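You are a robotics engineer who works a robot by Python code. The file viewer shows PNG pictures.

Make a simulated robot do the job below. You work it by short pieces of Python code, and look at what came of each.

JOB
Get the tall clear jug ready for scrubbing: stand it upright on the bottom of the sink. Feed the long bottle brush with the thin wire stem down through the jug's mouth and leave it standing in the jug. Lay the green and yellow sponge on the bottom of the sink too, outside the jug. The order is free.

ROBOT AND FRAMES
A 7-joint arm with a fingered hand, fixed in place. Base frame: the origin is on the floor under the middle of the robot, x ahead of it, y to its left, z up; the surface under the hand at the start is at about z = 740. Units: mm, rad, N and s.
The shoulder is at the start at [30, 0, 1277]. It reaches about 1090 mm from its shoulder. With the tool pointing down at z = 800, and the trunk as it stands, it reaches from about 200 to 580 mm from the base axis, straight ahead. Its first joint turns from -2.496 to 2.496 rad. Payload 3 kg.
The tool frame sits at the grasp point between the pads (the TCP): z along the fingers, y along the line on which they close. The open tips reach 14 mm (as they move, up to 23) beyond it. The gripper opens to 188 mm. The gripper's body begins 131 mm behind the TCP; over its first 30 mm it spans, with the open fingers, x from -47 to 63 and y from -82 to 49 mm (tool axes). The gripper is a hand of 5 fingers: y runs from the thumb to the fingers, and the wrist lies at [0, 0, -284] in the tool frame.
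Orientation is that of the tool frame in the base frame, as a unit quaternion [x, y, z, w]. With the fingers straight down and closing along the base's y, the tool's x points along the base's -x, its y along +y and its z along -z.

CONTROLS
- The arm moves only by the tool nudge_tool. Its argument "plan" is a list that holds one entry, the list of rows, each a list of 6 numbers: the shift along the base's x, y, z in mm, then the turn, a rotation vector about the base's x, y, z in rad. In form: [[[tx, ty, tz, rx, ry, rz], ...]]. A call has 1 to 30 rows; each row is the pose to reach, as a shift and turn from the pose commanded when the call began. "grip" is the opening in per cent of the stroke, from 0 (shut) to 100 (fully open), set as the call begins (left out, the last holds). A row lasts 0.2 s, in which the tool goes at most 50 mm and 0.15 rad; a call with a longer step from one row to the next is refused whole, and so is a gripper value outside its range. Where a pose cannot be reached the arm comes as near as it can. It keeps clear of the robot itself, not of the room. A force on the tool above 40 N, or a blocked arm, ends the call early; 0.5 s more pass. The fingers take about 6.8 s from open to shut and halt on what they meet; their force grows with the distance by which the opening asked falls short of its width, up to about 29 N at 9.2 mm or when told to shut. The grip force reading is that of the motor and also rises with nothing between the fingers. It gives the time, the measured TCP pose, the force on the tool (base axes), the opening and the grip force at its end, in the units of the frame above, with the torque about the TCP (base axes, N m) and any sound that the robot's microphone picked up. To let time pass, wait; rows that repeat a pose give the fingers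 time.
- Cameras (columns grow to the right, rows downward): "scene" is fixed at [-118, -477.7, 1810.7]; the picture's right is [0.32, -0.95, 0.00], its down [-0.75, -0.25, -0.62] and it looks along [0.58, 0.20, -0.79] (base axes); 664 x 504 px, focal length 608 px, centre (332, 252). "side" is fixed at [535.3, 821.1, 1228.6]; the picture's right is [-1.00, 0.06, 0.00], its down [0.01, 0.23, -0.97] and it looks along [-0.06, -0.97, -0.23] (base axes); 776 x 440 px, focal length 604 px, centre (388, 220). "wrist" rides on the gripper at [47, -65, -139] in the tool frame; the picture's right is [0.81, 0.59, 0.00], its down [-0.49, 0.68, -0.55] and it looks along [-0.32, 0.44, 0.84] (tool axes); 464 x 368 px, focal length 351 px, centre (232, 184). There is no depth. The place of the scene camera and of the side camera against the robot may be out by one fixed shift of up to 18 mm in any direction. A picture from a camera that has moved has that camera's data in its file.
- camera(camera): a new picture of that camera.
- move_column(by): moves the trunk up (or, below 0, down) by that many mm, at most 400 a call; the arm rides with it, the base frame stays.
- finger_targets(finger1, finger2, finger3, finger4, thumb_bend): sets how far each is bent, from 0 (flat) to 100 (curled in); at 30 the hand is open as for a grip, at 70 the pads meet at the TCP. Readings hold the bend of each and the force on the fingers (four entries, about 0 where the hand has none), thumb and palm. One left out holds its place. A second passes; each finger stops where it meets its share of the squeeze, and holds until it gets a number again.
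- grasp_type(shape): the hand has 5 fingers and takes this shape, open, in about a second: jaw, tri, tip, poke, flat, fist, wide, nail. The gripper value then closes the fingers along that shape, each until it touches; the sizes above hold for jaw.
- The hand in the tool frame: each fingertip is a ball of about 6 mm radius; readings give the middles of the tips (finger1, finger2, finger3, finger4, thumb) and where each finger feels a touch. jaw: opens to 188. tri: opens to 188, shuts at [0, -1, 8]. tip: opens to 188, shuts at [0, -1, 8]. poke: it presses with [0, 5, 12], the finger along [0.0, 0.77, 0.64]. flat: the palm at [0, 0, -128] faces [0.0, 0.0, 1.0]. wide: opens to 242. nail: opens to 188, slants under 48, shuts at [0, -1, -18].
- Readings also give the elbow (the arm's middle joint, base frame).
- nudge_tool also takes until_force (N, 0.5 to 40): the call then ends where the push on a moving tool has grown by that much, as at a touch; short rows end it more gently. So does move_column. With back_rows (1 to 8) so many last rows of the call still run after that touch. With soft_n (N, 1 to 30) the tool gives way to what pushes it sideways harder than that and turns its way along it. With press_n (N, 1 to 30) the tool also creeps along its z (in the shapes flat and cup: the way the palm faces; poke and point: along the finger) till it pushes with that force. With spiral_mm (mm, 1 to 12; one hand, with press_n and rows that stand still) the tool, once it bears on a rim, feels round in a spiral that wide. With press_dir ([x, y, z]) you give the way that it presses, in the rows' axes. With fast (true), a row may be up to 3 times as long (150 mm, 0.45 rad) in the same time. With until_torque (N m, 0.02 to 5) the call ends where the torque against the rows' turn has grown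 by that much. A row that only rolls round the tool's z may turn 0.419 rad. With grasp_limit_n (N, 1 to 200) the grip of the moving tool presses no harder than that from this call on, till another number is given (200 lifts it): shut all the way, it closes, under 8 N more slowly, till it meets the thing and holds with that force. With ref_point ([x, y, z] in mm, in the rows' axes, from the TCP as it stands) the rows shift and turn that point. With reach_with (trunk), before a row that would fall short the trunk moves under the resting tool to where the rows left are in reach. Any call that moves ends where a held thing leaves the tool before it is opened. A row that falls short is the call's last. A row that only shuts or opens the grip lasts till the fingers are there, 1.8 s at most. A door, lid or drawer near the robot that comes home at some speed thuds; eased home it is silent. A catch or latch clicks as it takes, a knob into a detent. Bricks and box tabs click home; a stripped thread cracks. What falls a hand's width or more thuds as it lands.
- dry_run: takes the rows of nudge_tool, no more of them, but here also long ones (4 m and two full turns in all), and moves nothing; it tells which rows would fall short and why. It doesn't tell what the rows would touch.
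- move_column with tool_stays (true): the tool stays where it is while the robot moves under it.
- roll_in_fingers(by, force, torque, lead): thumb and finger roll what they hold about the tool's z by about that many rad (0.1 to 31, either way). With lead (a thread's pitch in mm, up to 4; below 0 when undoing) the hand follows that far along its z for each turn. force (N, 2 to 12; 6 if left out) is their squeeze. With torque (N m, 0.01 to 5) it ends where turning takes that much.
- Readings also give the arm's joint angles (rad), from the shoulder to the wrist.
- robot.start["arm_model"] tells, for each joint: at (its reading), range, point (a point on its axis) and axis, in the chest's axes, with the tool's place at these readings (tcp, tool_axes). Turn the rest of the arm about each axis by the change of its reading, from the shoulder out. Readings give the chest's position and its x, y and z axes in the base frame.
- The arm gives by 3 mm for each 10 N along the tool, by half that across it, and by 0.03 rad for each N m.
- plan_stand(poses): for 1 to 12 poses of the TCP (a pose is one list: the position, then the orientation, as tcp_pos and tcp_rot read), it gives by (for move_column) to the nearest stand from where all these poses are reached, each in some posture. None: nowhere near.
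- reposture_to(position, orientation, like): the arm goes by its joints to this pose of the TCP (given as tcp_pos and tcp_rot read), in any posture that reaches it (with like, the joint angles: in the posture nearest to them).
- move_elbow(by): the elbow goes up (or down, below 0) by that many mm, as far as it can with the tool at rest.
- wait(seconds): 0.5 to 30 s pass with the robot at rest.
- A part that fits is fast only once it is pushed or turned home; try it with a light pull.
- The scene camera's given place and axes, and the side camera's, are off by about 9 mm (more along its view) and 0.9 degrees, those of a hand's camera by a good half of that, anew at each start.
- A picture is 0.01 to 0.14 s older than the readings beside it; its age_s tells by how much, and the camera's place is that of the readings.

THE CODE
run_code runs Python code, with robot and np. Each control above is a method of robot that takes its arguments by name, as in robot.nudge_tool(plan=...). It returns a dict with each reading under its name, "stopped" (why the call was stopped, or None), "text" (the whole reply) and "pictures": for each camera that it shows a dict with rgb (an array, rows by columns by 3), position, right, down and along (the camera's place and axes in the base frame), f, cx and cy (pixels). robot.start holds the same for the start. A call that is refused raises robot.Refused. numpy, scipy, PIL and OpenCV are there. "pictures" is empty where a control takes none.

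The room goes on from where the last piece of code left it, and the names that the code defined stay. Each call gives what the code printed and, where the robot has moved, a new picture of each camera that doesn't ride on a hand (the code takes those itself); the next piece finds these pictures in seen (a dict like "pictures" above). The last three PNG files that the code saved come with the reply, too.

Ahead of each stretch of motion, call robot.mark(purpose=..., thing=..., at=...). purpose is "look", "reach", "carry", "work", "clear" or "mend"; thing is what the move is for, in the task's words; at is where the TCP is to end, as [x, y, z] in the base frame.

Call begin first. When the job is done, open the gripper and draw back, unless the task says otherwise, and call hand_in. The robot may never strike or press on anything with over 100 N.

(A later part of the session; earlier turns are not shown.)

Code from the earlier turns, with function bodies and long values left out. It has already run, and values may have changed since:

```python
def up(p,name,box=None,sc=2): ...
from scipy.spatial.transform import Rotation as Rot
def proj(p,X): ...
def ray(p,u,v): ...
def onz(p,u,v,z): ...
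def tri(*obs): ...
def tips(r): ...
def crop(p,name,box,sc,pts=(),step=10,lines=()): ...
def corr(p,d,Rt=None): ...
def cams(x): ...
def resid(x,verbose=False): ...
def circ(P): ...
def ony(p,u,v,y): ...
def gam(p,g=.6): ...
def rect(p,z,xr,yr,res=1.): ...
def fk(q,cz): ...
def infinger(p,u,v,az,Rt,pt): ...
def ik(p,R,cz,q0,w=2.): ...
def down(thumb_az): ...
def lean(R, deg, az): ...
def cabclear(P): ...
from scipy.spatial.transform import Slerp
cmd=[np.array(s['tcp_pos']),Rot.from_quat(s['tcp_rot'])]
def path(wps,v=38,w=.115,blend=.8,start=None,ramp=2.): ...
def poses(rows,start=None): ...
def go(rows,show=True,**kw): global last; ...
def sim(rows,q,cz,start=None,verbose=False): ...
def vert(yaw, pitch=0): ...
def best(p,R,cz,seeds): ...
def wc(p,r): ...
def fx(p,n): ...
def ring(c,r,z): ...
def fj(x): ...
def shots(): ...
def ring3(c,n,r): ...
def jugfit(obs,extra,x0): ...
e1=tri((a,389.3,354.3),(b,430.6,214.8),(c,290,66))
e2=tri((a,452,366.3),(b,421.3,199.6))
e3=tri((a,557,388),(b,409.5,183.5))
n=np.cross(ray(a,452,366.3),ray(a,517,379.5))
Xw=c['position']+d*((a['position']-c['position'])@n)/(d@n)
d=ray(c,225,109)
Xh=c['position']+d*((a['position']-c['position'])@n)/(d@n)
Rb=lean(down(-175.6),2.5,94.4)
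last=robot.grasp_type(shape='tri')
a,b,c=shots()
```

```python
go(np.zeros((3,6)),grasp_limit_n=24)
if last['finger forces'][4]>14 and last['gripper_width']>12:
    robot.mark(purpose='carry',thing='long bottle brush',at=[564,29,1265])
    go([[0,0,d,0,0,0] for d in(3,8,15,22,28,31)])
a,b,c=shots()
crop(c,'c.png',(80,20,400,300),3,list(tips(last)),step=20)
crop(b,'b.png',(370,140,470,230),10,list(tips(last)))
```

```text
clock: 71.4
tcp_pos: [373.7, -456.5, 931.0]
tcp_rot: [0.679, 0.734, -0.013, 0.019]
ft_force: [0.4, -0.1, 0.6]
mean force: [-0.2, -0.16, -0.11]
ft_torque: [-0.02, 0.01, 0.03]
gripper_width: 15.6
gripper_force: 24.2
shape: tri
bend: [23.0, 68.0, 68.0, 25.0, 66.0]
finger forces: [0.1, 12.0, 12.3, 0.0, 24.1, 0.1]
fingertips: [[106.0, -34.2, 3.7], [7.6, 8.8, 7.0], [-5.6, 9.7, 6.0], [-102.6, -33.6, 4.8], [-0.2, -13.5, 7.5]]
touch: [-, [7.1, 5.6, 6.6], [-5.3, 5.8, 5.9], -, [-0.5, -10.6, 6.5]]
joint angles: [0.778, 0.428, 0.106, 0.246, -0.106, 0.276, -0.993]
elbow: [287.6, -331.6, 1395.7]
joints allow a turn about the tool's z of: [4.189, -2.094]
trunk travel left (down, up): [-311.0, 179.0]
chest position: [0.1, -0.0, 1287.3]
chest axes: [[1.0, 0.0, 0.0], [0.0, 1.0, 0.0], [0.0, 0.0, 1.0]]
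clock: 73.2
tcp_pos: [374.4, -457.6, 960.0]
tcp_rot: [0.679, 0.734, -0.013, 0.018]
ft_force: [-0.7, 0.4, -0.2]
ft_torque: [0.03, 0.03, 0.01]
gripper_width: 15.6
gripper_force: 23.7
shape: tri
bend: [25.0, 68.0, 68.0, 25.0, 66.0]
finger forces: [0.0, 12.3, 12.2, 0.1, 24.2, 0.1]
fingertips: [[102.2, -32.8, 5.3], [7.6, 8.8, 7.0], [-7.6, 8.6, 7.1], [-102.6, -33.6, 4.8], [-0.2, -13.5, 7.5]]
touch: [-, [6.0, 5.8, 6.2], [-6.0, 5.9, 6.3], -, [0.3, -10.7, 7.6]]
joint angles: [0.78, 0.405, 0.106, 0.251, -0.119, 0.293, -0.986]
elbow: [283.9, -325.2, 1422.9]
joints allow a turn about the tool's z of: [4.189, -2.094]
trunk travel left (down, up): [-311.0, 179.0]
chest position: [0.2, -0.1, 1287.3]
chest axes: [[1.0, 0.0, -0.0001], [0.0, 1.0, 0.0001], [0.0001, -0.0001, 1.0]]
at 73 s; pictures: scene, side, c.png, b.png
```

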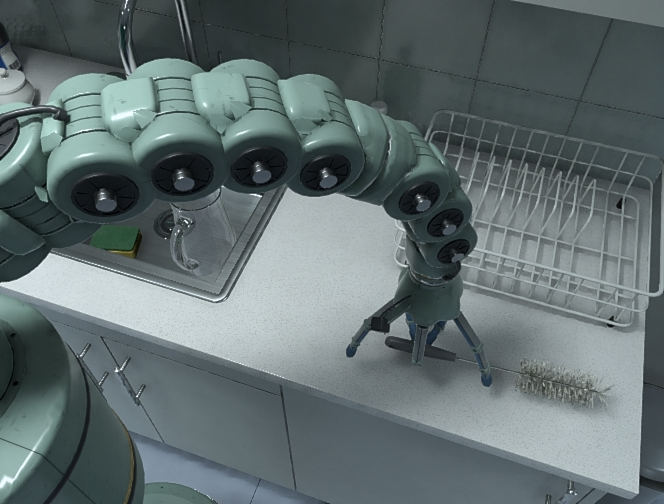

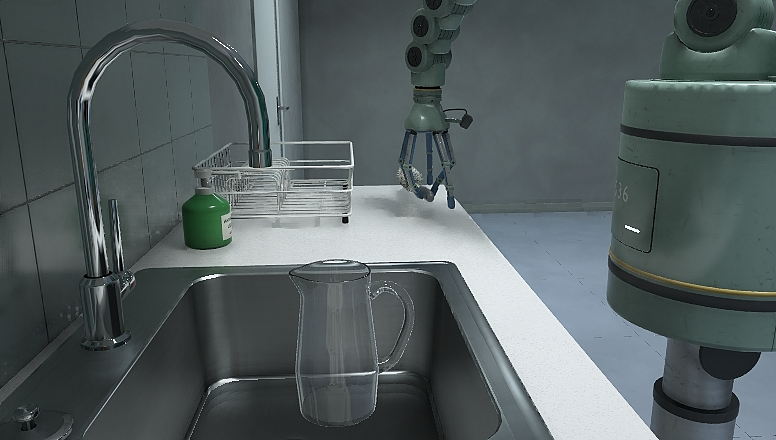

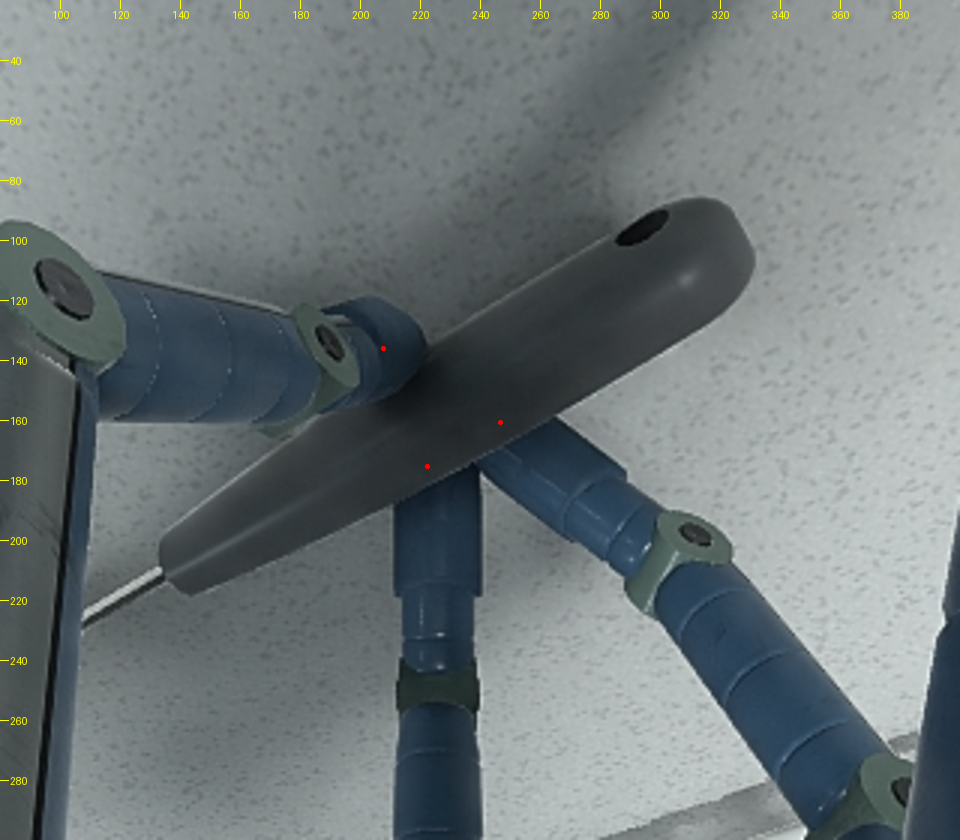

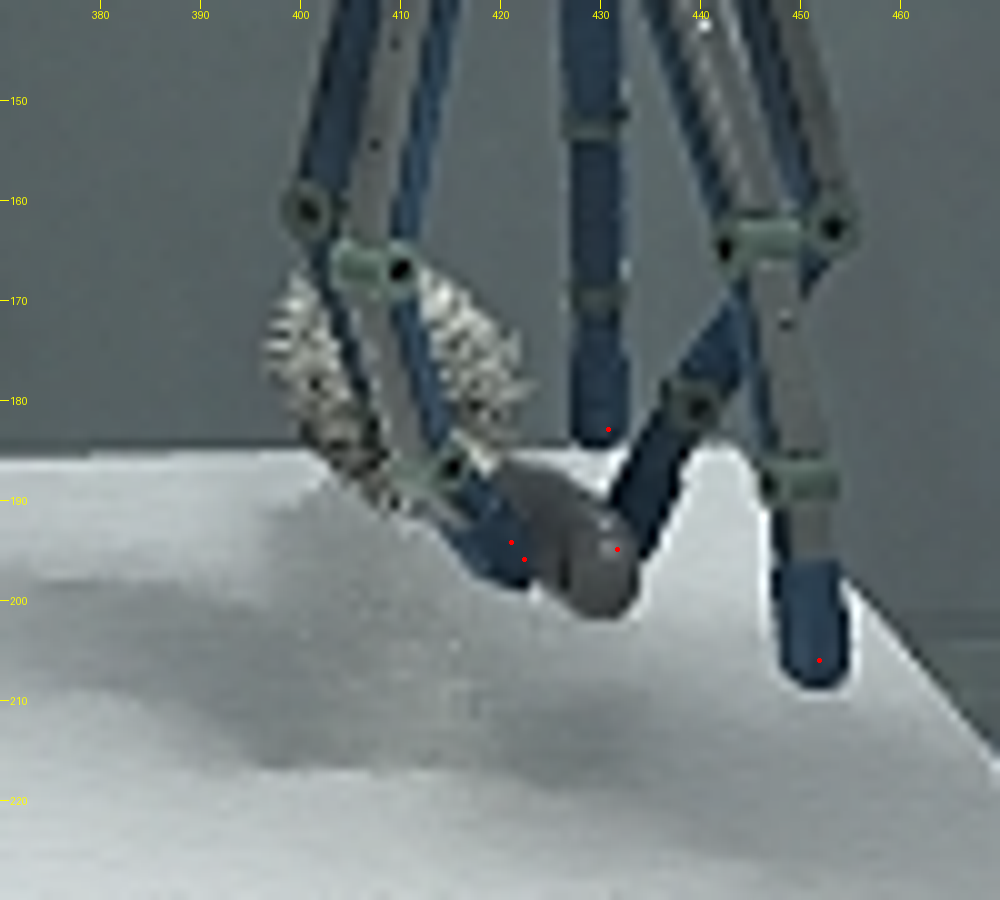

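```python
Rv=vert(52);sl=Slerp([0,1],Rot.concatenate([Rb,Rv]))
rows=path([([400,-425,1050],sl(.16)),([475,-315,1175],sl(.48)),([538,-140,1258],sl(.86)),([564,29,1268],Rv)],v=32,w=.095,ramp=2.5)
sim(rows,np.array(last['joint angles']),1287)
for p,R in poses(rows)[::2]: print(p,p+R.apply([-283,-2,10]),p+R.apply([-150,-2,8]))
dr=robot.dry_run(plan=[rows.tolist()])['text'];print(dr)
```

```text
24 rows q [0.37, 0.29, 0.51, 0.47, 0.84, 0.39, -1.1] err 0.0 cab [136. 160. 152. 140.]
[ 375.2 -455.4  967.2] [ 393.3 -738.   965.1] [ 383.9 -605.3  963.4]
[ 388.9 -438.6 1012.5] [ 394.6 -719.1  974.3] [ 391.1 -587.   989.6]
[ 409.  -411.6 1063.7] [ 401.3 -682.   980. ] [ 404.3 -554.2 1016.7]
[ 433.8 -375.4 1106.3] [ 415.5 -627.1  977.8] [ 423.7 -507.6 1035.7]
[ 458.9 -338.4 1148.1] [ 433.6 -563.4  978. ] [ 445.3 -456.  1055.6]
[ 481.1 -296.6 1182.7] [ 452.8 -488.   976. ] [ 466.1 -396.  1071.1]
[ 499.2 -247.7 1206.9] [ 471.7 -399.8  969.7] [ 484.9 -326.  1079.5]
[ 517.  -198.2 1230.4] [ 494.2 -306.6  969.8] [ 505.4 -253.1 1091. ]
[ 534.1 -147.7 1252.1] [ 519.3 -211.7  976.6] [ 526.9 -178.9 1105.3]
[ 545.8  -88.9 1261. ] [ 538.  -123.5  980. ] [ 542.4 -104.5 1111.6]
[ 555.4  -26.9 1264.7] [553.8 -38.4 981.7] [ 555.4  -30.2 1114.5]
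[ 563.    22.8 1267.6] [566.9  29.6 984.6] [ 566.    29.1 1117.6]
every row is in reach
fingertips at the last pose, as now bent (base frame): [[541.0, 53.0, 1370.0], [576.0, 29.0, 1275.0], [576.0, 29.0, 1261.0], [541.0, 54.0, 1165.0], [558.0, 43.0, 1268.0]]
at 73 s; pictures: scene, side
```

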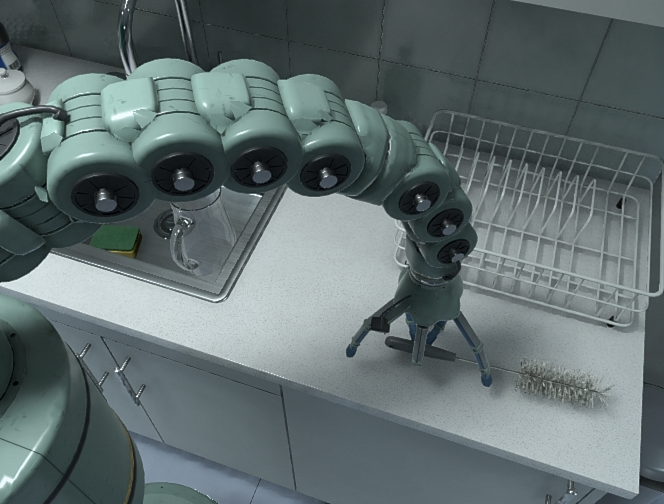

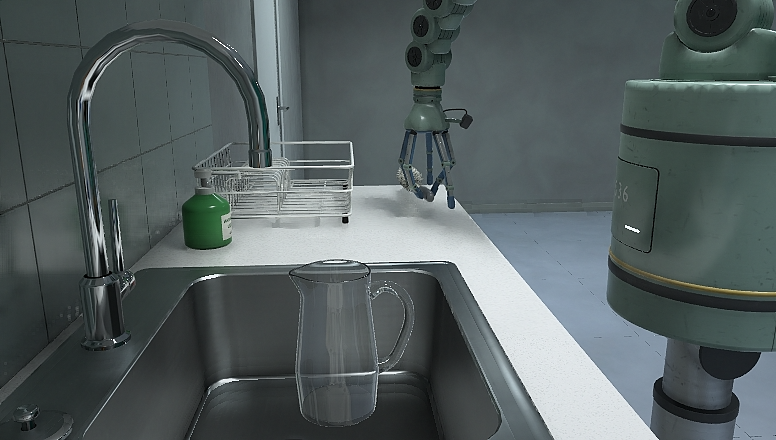

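```python
robot.mark(purpose='carry',thing='long bottle brush',at=[564,29,1268])
go(rows)
a,b,c=shots()
Rl=Rot.from_quat(last['tcp_rot']);pl=np.array(last['tcp_pos']);AX=[pl+Rl.apply([x,-2,6]) for x in(55,-283)]
JS=np.array([564,29.]);LL=[ring(JS,49.5,952),AX]
crop(c,'c.png',(0,0,464,368),2,step=20,lines=[[pl+Rl.apply([x,-2,6]) for x in(55,-283)]])
crop(gam(b,.8),'b.png',(240,0,480,320),4,lines=LL)
crop(gam(a,.8),'a.png',(60,0,300,290),4,lines=LL)
```

```text
clock: 78.5
tcp_pos: [563.9, 26.2, 1268.8]
tcp_rot: [0.637, 0.309, 0.637, -0.306]
ft_force: [0.7, -0.5, 1.1]
ft_torque: [-0.03, 0.01, 0.0]
gripper_width: 16.5
gripper_force: 24.0
shape: tri
bend: [25.0, 68.0, 68.0, 25.0, 66.0]
finger forces: [0.1, 12.3, 12.5, 0.0, 24.9, 0.0]
fingertips: [[102.2, -32.8, 5.3], [7.0, 9.8, 6.5], [-7.0, 9.3, 5.9], [-103.4, -32.8, 5.3], [0.4, -13.4, 6.7]]
touch: [-, [7.1, 6.6, 5.8], [-5.5, 5.5, 5.1], -, [-0.8, -11.4, 5.6]]
joint angles: [0.449, 0.291, 0.41, 0.48, 0.993, 0.408, -1.183]
elbow: [250.9, -259.4, 1432.8]
joints allow a turn about the tool's z of: [4.189, -1.92]
trunk travel left (down, up): [-311.0, 179.0]
chest position: [-0.0, 0.1, 1287.3]
chest axes: [[1.0, 0.0, 0.0001], [0.0, 1.0, -0.0001], [-0.0001, 0.0001, 1.0]]
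at 79 s; pictures: scene, side, c.png, b.png, a.png
```

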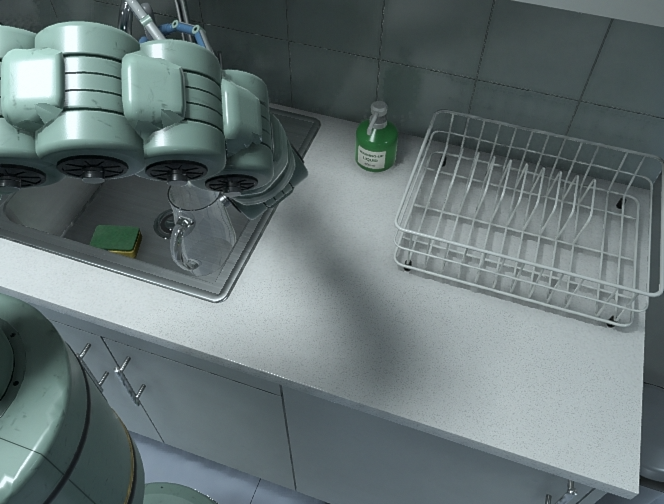

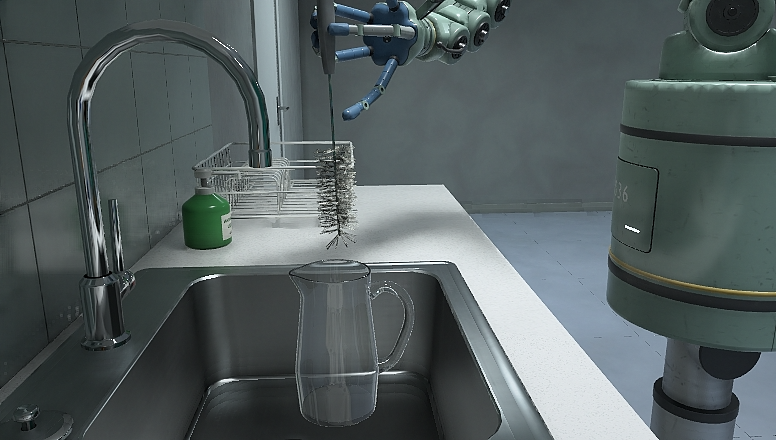

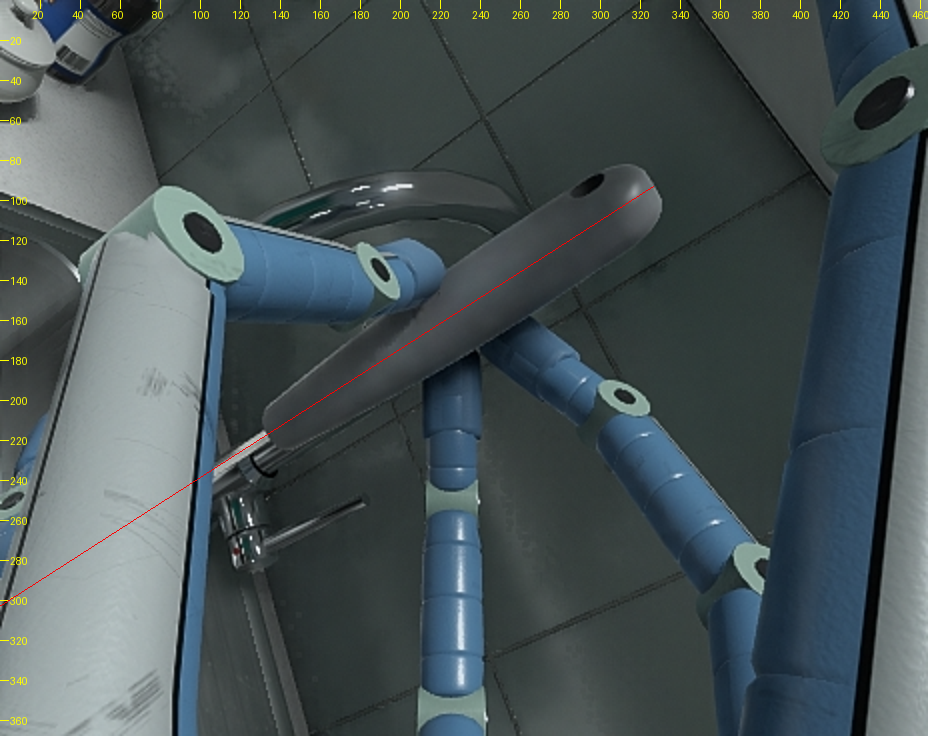

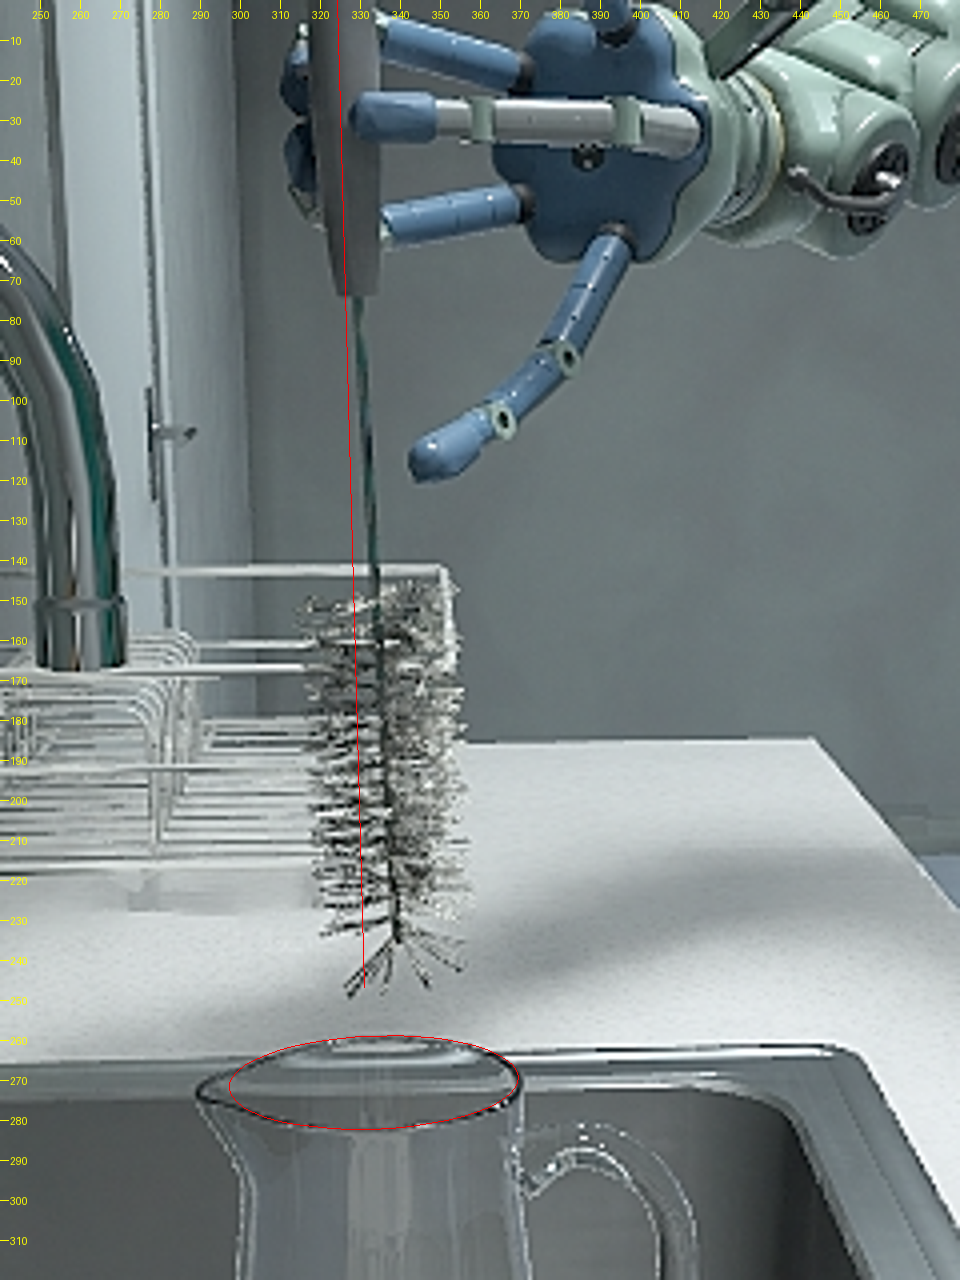

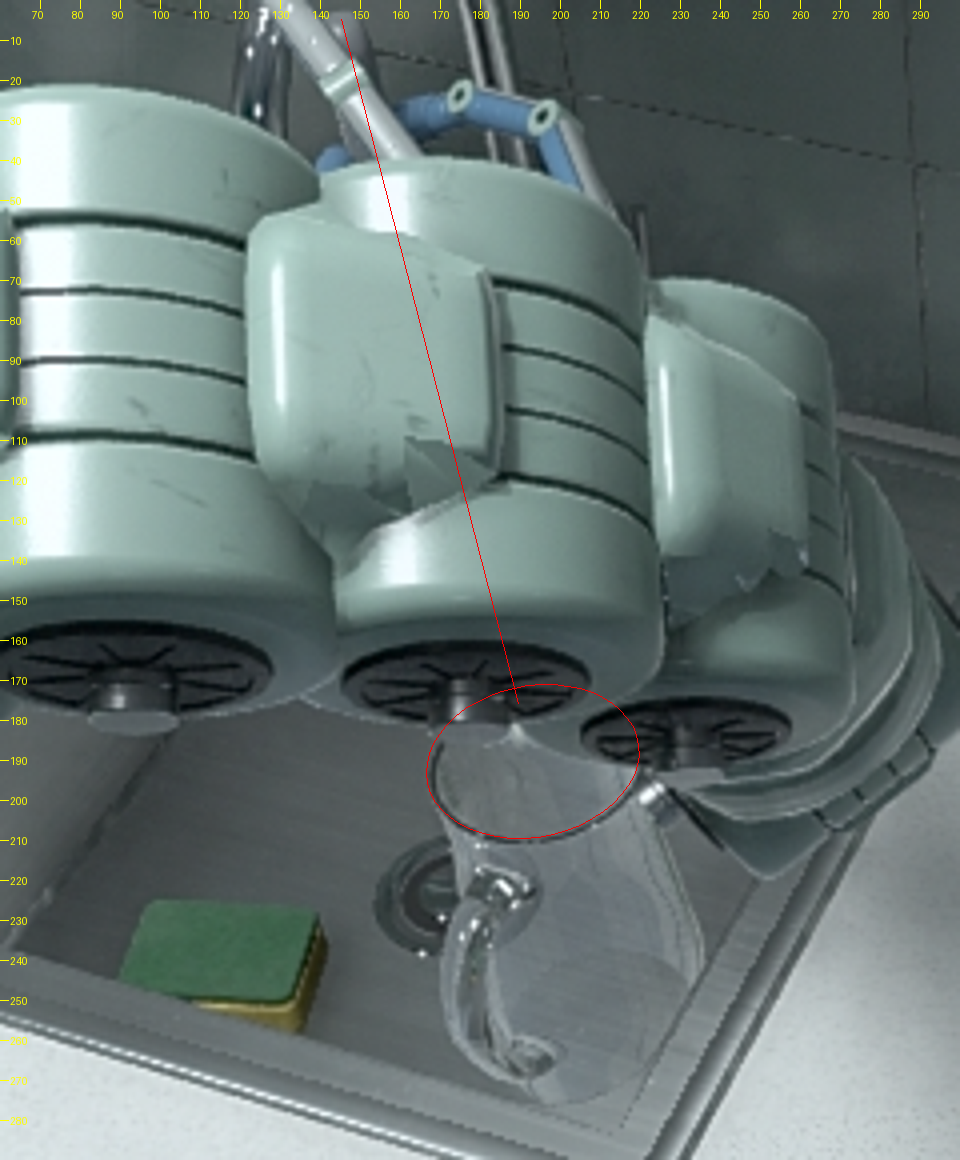

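```python
n=np.cross(ray(c,107,235.5),ray(c,315,98));n/=np.linalg.norm(n);print(n)
BP=[]
for uv in[(329.3,74),(334,147),(339.3,235),(340,249)]:
    d=ray(b,*uv);X=b['position']+d*((c['position']-b['position'])@n)/(d@n);BP.append(X);print(X,Rl.inv().apply(X-pl),proj(a,X))
print(circ([onz(a,u,v,952) for u,v in[(168,194),(171,203),(180,208.7),(191,210.3),(205,207.5),(216,200),(220.3,190)]]))
crop(gam(a,.7),'a.png',(150,160,240,220),12,BP)
crop(c,'c.png',(90,70,350,260),4,BP)
```

```text
[ 0.5 -0.9  0. ]
[ 562.6   29.6 1213.9] [-54.9  -3.4   2. ] [162.8  72.8]
[ 559.1   26.  1120.8] [-148.    -4.2   -2.8] [175.8 121.9]
[555.2  21.6 999.7] [-269.1   -5.    -8.5] [190.1 176. ]
[554.7  21.  979.5] [-289.3   -5.1   -9.3] [192.3 184.1]
(array([562. ,  26.2]), np.float64(48.82006650773119))
at 79 s; pictures: a.png, c.png
```

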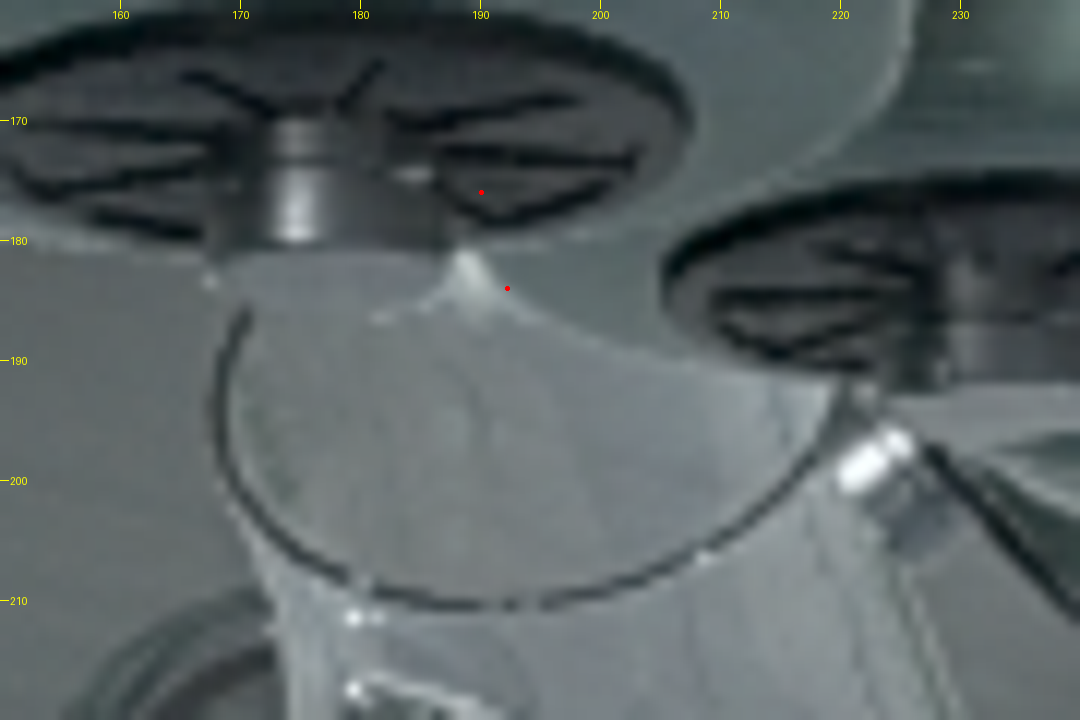

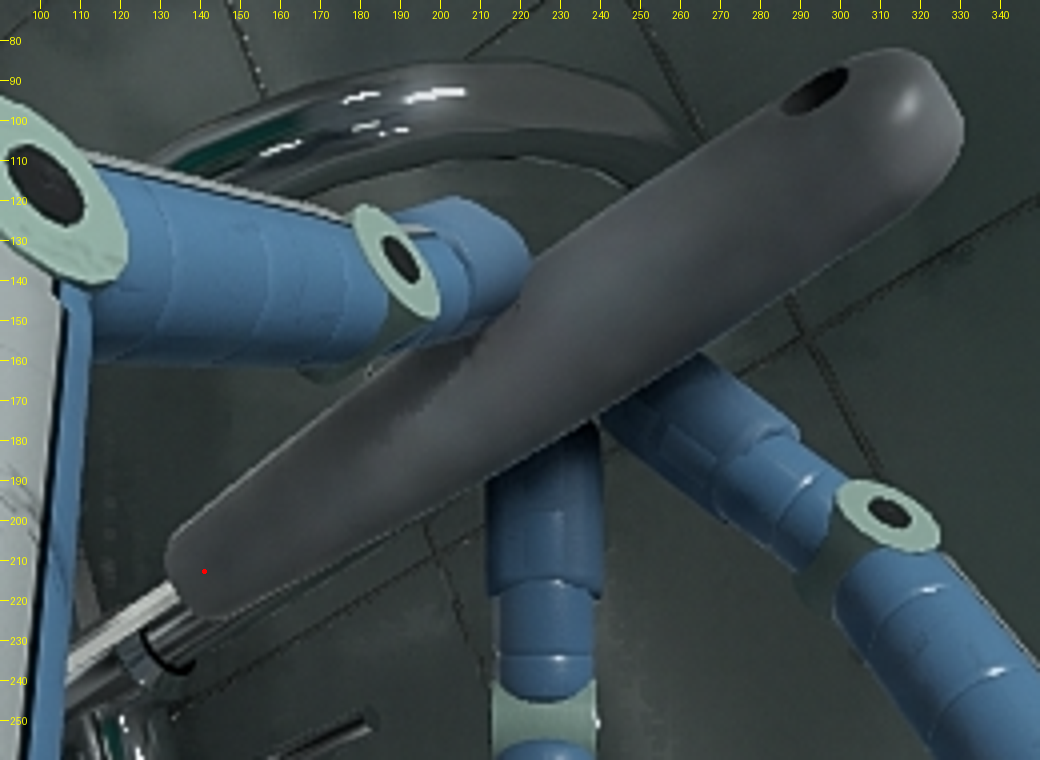

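```python
robot.mark(purpose='carry',thing='long bottle brush',at=[594,63,1020])
cmd[0]=np.array(last['tcp_pos'])
rows=path([([571,30,1240],Rv),([568,27,1110],Rv),([570,30,1085],vert(52,1.5))],v=18,ramp=2.5)
dr=robot.dry_run(plan=[rows.tolist()])['text'];print(dr)
if dr.startswith('every'):
    go(rows)
a,b,c=shots()
def bax():
    Rl=Rot.from_quat(last['tcp_rot']);pl=np.array(last['tcp_pos']);return [pl+Rl.apply(x) for x in([-55,-3.4,2],[-269,-5,-8.5])]
JS=np.array([563,27.]);LL=[ring(JS,49.5,952),bax()];print(bax())
crop(gam(b,.7),'b.png',(240,110,480,440),3.5,lines=LL)
crop(gam(a,.7),'a.png',(100,70,300,290),5,lines=LL)
```

```text
every row is in reach
fingertips at the last pose, as now bent (base frame): [[549.0, 59.0, 1186.0], [583.0, 32.0, 1091.0], [581.0, 32.0, 1077.0], [546.0, 55.0, 981.0], [564.0, 46.0, 1084.0]]
clock: 81.7
tcp_pos: [569.6, 33.7, 1084.9]
tcp_rot: [0.642, 0.314, 0.629, -0.306]
ft_force: [-0.7, 0.3, -0.8]
ft_torque: [0.0, -0.01, -0.01]
gripper_width: 16.5
gripper_force: 23.5
shape: tri
bend: [25.0, 68.0, 68.0, 25.0, 66.0]
finger forces: [0.0, 12.4, 12.2, 0.1, 24.7, 0.0]
fingertips: [[102.2, -32.8, 5.3], [7.0, 9.8, 6.5], [-7.0, 9.3, 5.9], [-103.4, -32.8, 5.3], [0.4, -13.4, 6.7]]
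touch: [-, [7.4, 6.7, 6.0], [-7.3, 5.7, 5.9], -, [0.0, -10.6, 6.7]]
joint angles: [0.166, 0.483, 0.471, 0.365, 1.115, 0.513, -1.372]
elbow: [314.1, -232.6, 1287.8]
joints allow a turn about the tool's z of: [4.363, -1.745]
trunk travel left (down, up): [-311.0, 179.0]
chest position: [0.1, 0.1, 1287.3]
chest axes: [[1.0, 0.0, 0.0], [0.0, 1.0, -0.0001], [0.0, 0.0001, 1.0]]
[array([ 567.5,   36.4, 1029.9]), array([557.3,  25.2, 816.1])]
at 82 s; pictures: scene, side, b.png, a.png
```

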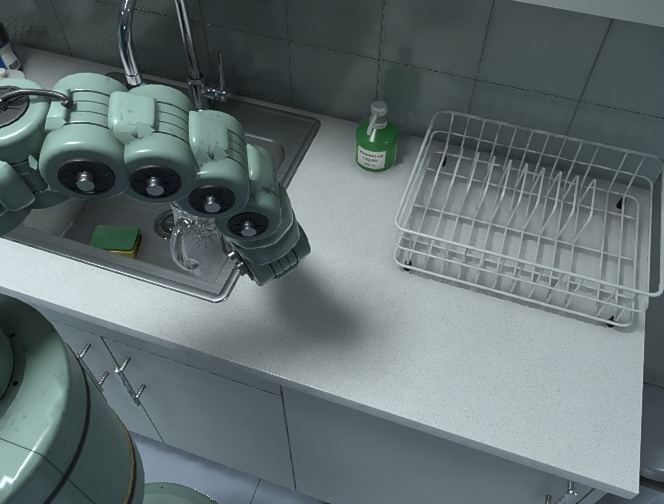

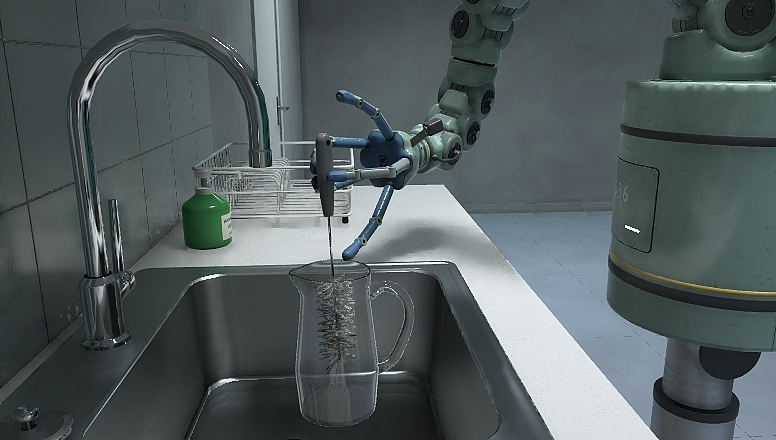

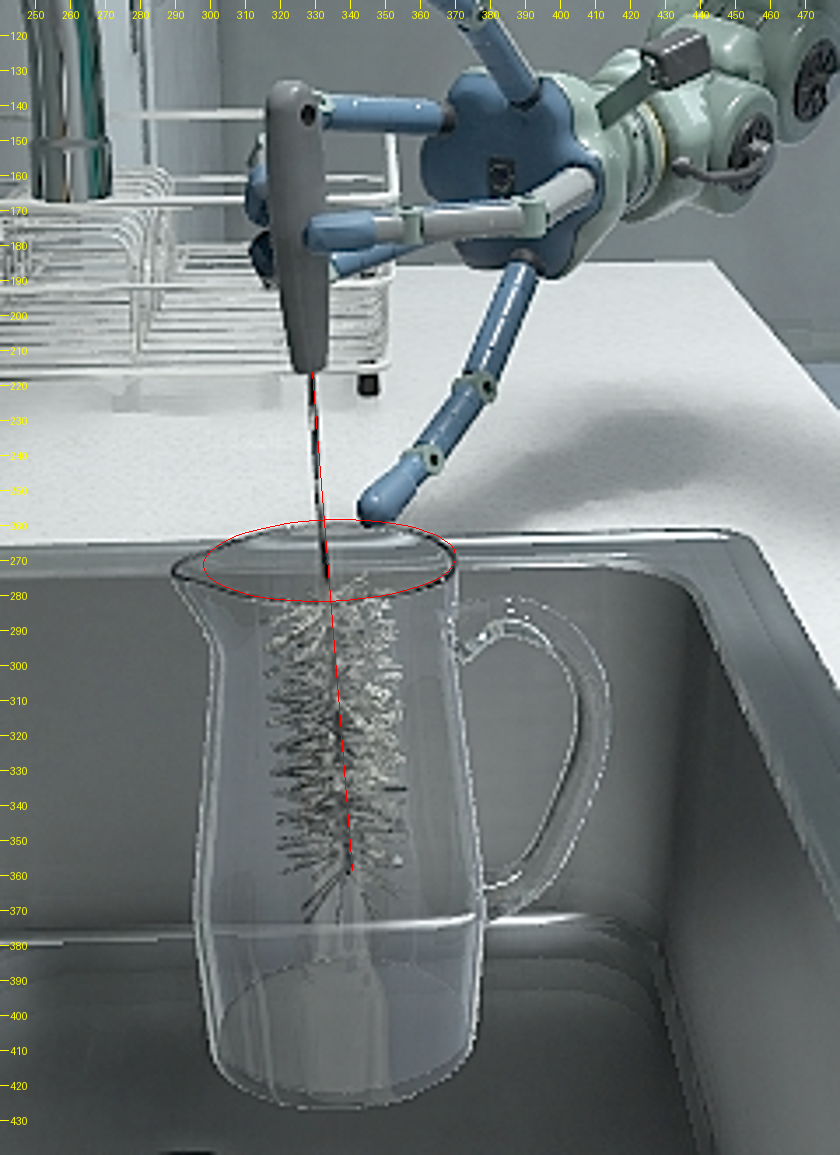

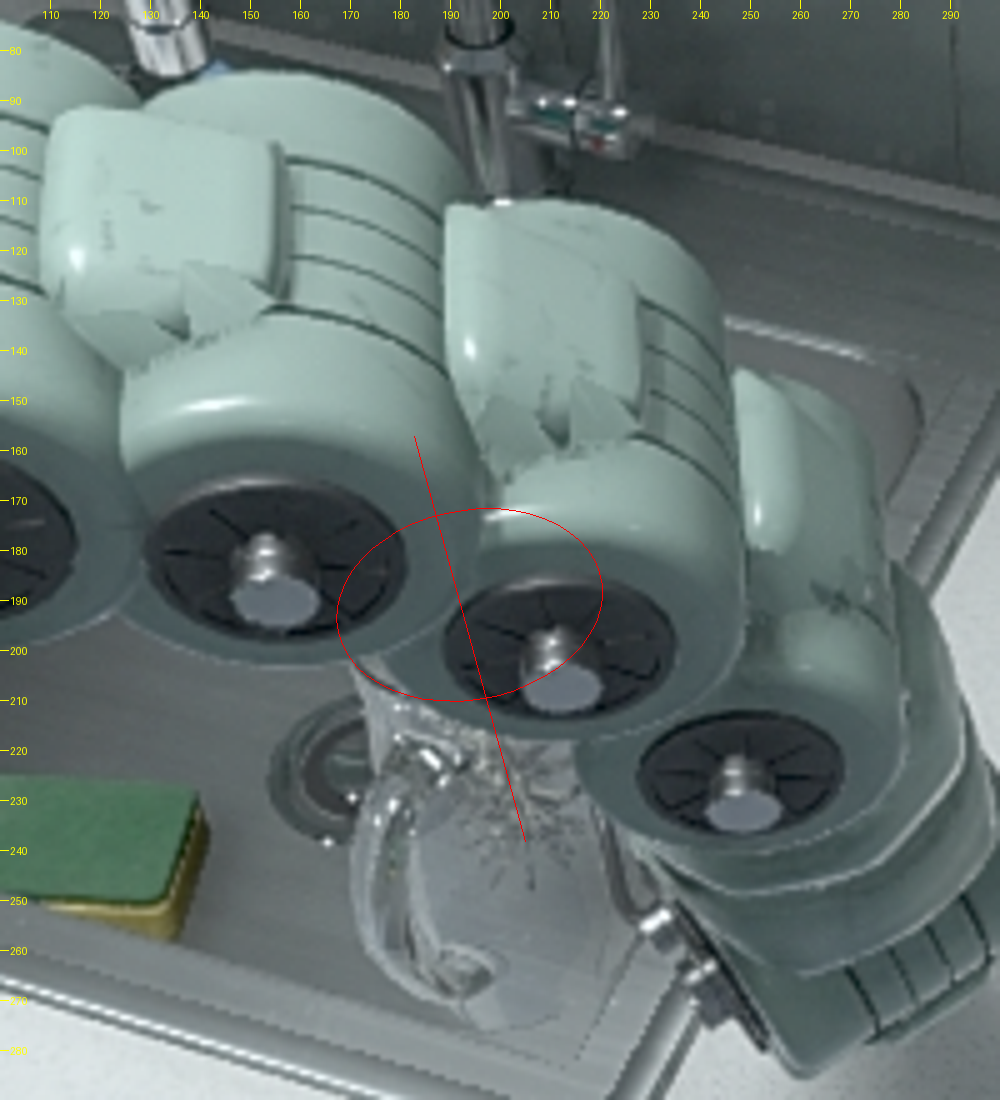

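```python
last=robot.finger_targets(finger4=49);print(last['text'])
a,b,c=shots();LL=[ring(JS,49.5,952),bax()]
crop(gam(b,.7),'b.png',(240,110,480,440),3.5,tips(last),lines=LL)
```

```text
clock: 82.6
tcp_pos: [569.7, 33.5, 1084.7]
tcp_rot: [0.643, 0.314, 0.629, -0.304]
ft_force: [-0.3, 0.0, -0.3]
mean force: [0.01, -0.04, -0.35]
ft_torque: [0.01, -0.04, -0.01]
gripper_width: 89.4
gripper_force: 24.1
shape: fingers
bend: [25.0, 68.0, 68.0, 38.0, 66.0]
finger forces: [0.0, 12.4, 11.8, 0.0, 24.6, 0.0]
fingertips: [[102.2, -32.8, 5.3], [7.0, 9.8, 6.5], [-7.1, 9.2, 7.2], [-76.8, -25.5, 12.1], [0.4, -13.4, 6.7]]
touch: [-, [6.2, 6.9, 6.2], [-7.6, 5.9, 6.0], -, [-0.2, -10.1, 5.4]]
joint angles: [0.166, 0.483, 0.471, 0.365, 1.115, 0.513, -1.372]
elbow: [314.1, -232.6, 1287.8]
trunk travel left (down, up): [-311.0, 179.0]
chest position: [0.1, -0.0, 1287.3]
chest axes: [[1.0, 0.0, 0.0], [0.0, 1.0, 0.0], [0.0, 0.0, 1.0]]
at 83 s; pictures: scene, side, b.png
```

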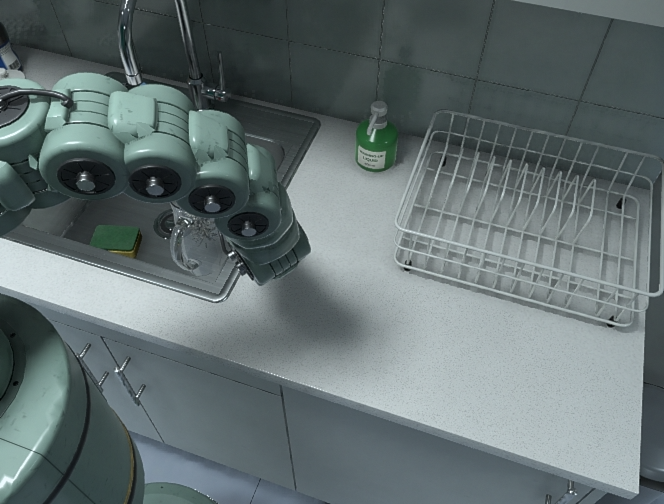

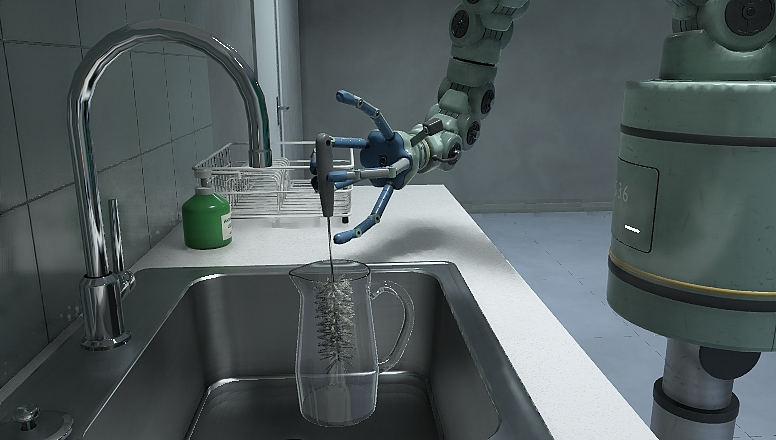

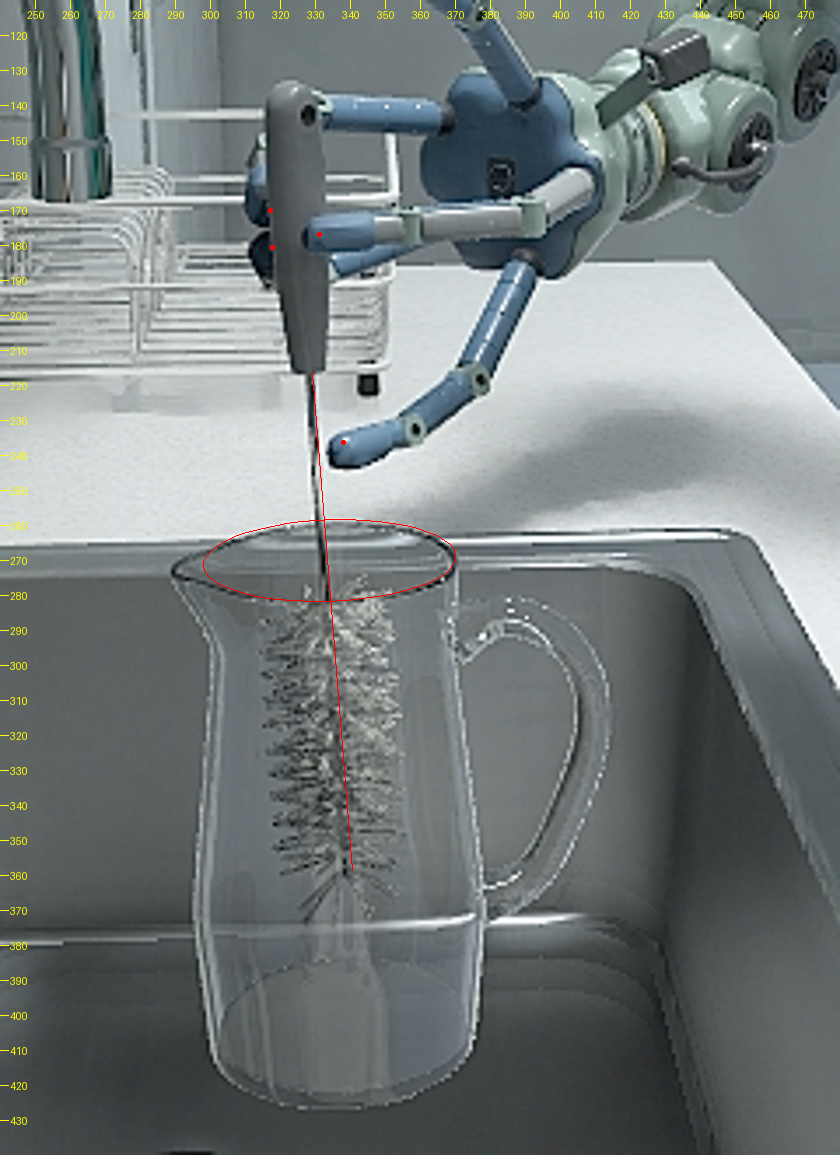

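```python
cmd[0]=np.array(last['tcp_pos'])+[0,-1.5,0]
Rf=vert(52,8);tl=np.array([-269,-5,-8.5])
wp=[(np.array([558.5,21.5,z])-Rf.apply(tl),Rf) for z in(778,751)];print([w_[0] for w_ in wp])
r_a=path(wp[:1],v=5,ramp=.5);r_b=np.array([r_a[-1]-[0,0,d,0,0,0] for d in np.arange(2.7,27.1,2.7)])
rows=np.r_[r_a,r_b];dr=robot.dry_run(plan=[rows.tolist()])['text'];print(len(rows),dr)
if dr.startswith('every'):
    go(rows,until_force=2.5)
a,b,c=shots();LL=[ring(JS,49.5,952),bax()];print(bax(),tips(last))
crop(gam(b,.7),'b.png',(240,130,480,440),3.5,tips(last),lines=LL)
crop(c,'c.png',(0,0,464,368),2,step=20,lines=[bax()])
```

```text
[array([ 590.7,   54.6, 1043.2]), array([ 590.7,   54.6, 1016.2])]
21 every row is in reach
fingertips at the last pose, as now bent (base frame): [[577.0, 91.0, 1116.0], [604.0, 55.0, 1022.0], [602.0, 54.0, 1008.0], [573.0, 72.0, 938.0], [585.0, 69.0, 1015.0]]
CMD RESET
clock: 86.6
tcp_pos: [590.4, 52.7, 1030.7]
tcp_rot: [0.679, 0.33, 0.591, -0.283]
ft_force: [0.5, 0.2, 1.4]
ft_torque: [-0.02, 0.01, -0.02]
gripper_width: 89.4
gripper_force: 25.3
shape: fingers
bend: [25.0, 68.0, 68.0, 39.0, 66.0]
finger forces: [0.0, 12.3, 11.8, 2.2, 24.5, 0.0]
fingertips: [[102.2, -32.8, 5.3], [7.0, 9.8, 6.5], [-6.8, 10.4, 7.3], [-74.3, -23.3, 11.6], [0.4, -13.4, 6.7]]
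touch: [-, [7.2, 7.6, 5.5], [-7.3, 5.9, 6.4], [-78.9, -21.6, 15.7], [0.2, -9.7, 6.0]]
joint angles: [0.065, 0.506, 0.45, 0.351, 1.244, 0.485, -1.368]
elbow: [339.8, -197.6, 1273.9]
joints allow a turn about the tool's z of: [4.363, -1.745]
trunk travel left (down, up): [-311.0, 179.0]
chest position: [0.1, -0.1, 1287.3]
chest axes: [[1.0, 0.0, 0.0], [0.0, 1.0, 0.0001], [0.0, -0.0001, 1.0]]
stopped in row 17: the force on the tool changed by as much as was asked; the commanded pose now lies on the row's line, as far along as the tool got
[array([584.4,  50.1, 975.9]), array([558.9,  18.6, 765.5])] [[ 576.5   88.8 1130.9]
 [ 602.7   52.4 1036.8]
 [ 602.5   51.1 1023. ]
 [ 573.1   67.7  955.4]
 [ 584.1   66.3 1030.1]]
at 87 s; pictures: scene, side, b.png, c.png
```

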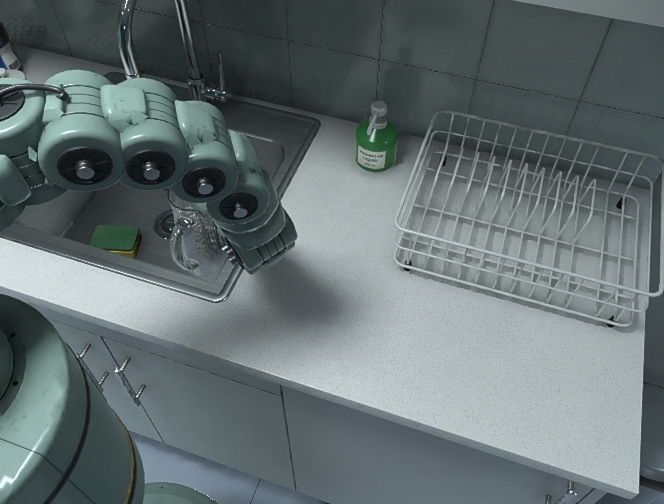

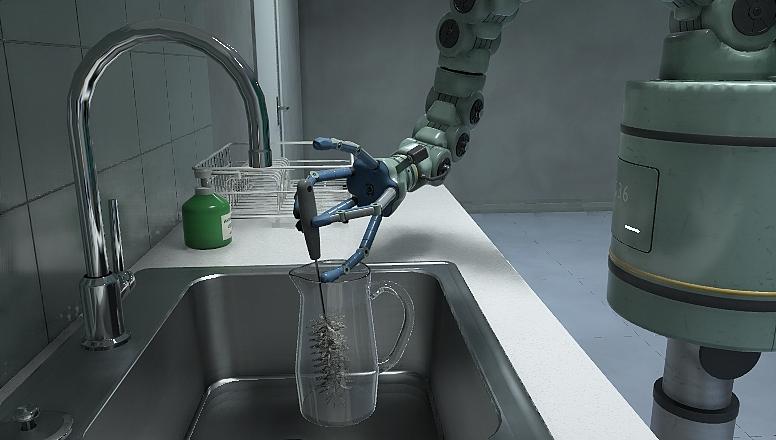

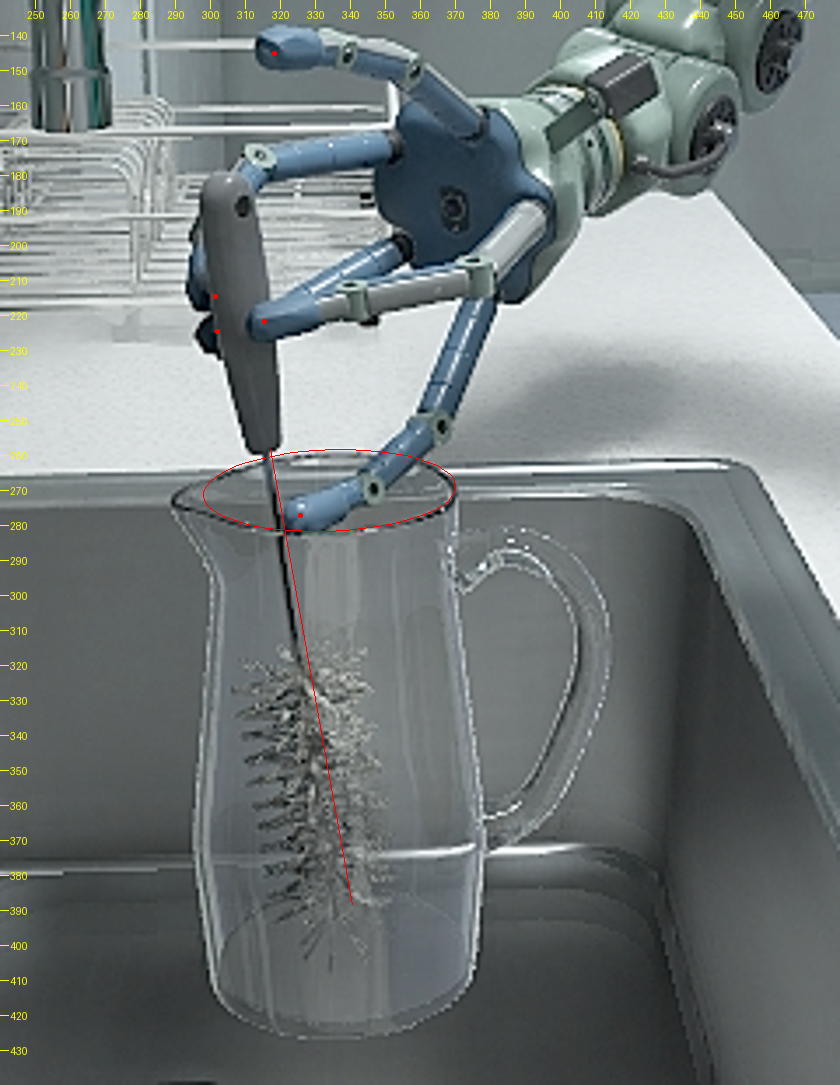

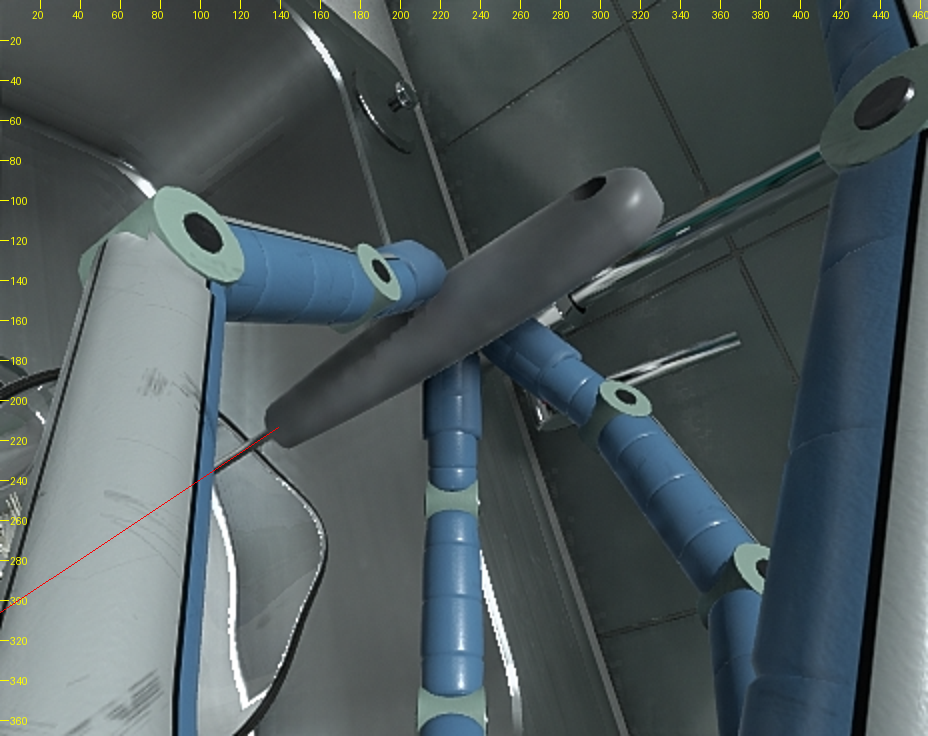

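```python
robot.mark(purpose='clear',thing='long bottle brush',at=[480,-90,1100])
last=robot.finger_targets(finger2=54,finger3=54,thumb_bend=54,finger4=46);print(last['text'])
a,b,c=shots();LL=[ring(JS,49.5,952),bax()];print(tips(last))
crop(gam(b,.7),'b.png',(240,130,480,440),3.5,tips(last),lines=LL)
crop(c,'c.png',(0,0,464,368),2,step=20,lines=[bax()])
```

```text
clock: 88.0
tcp_pos: [592.0, 54.9, 1030.1]
tcp_rot: [0.679, 0.33, 0.591, -0.283]
ft_force: [-0.4, 0.4, 1.5]
mean force: [0.41, -0.24, 0.96]
ft_torque: [-0.04, 0.02, 0.01]
gripper_width: 87.9
gripper_force: 0.3
shape: fingers
bend: [25.0, 55.0, 55.0, 39.0, 55.0]
finger forces: [0.1, 0.0, 0.0, 0.7, 0.0, 0.1]
fingertips: [[102.2, -32.8, 5.3], [25.0, 34.0, 7.8], [-25.1, 34.1, 6.7], [-75.8, -24.8, 6.5], [-0.1, -40.9, 8.0]]
touch: [-, -, -, [-78.8, -25.5, 12.8], -]
joint angles: [0.061, 0.508, 0.45, 0.349, 1.25, 0.485, -1.37]
elbow: [338.7, -199.9, 1271.8]
trunk travel left (down, up): [-311.0, 179.0]
chest position: [0.1, -0.0, 1287.3]
chest axes: [[1.0, 0.0, 0.0], [0.0, 1.0, 0.0], [0.0, 0.0, 1.0]]
[[ 578.1   91.  1130.3]
 [ 625.5   42.6 1053.9]
 [ 620.8   36.  1004.5]
 [ 570.3   66.7  954. ]
 [ 564.9   86.5 1028.6]]
at 88 s; pictures: scene, side, b.png, c.png
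```

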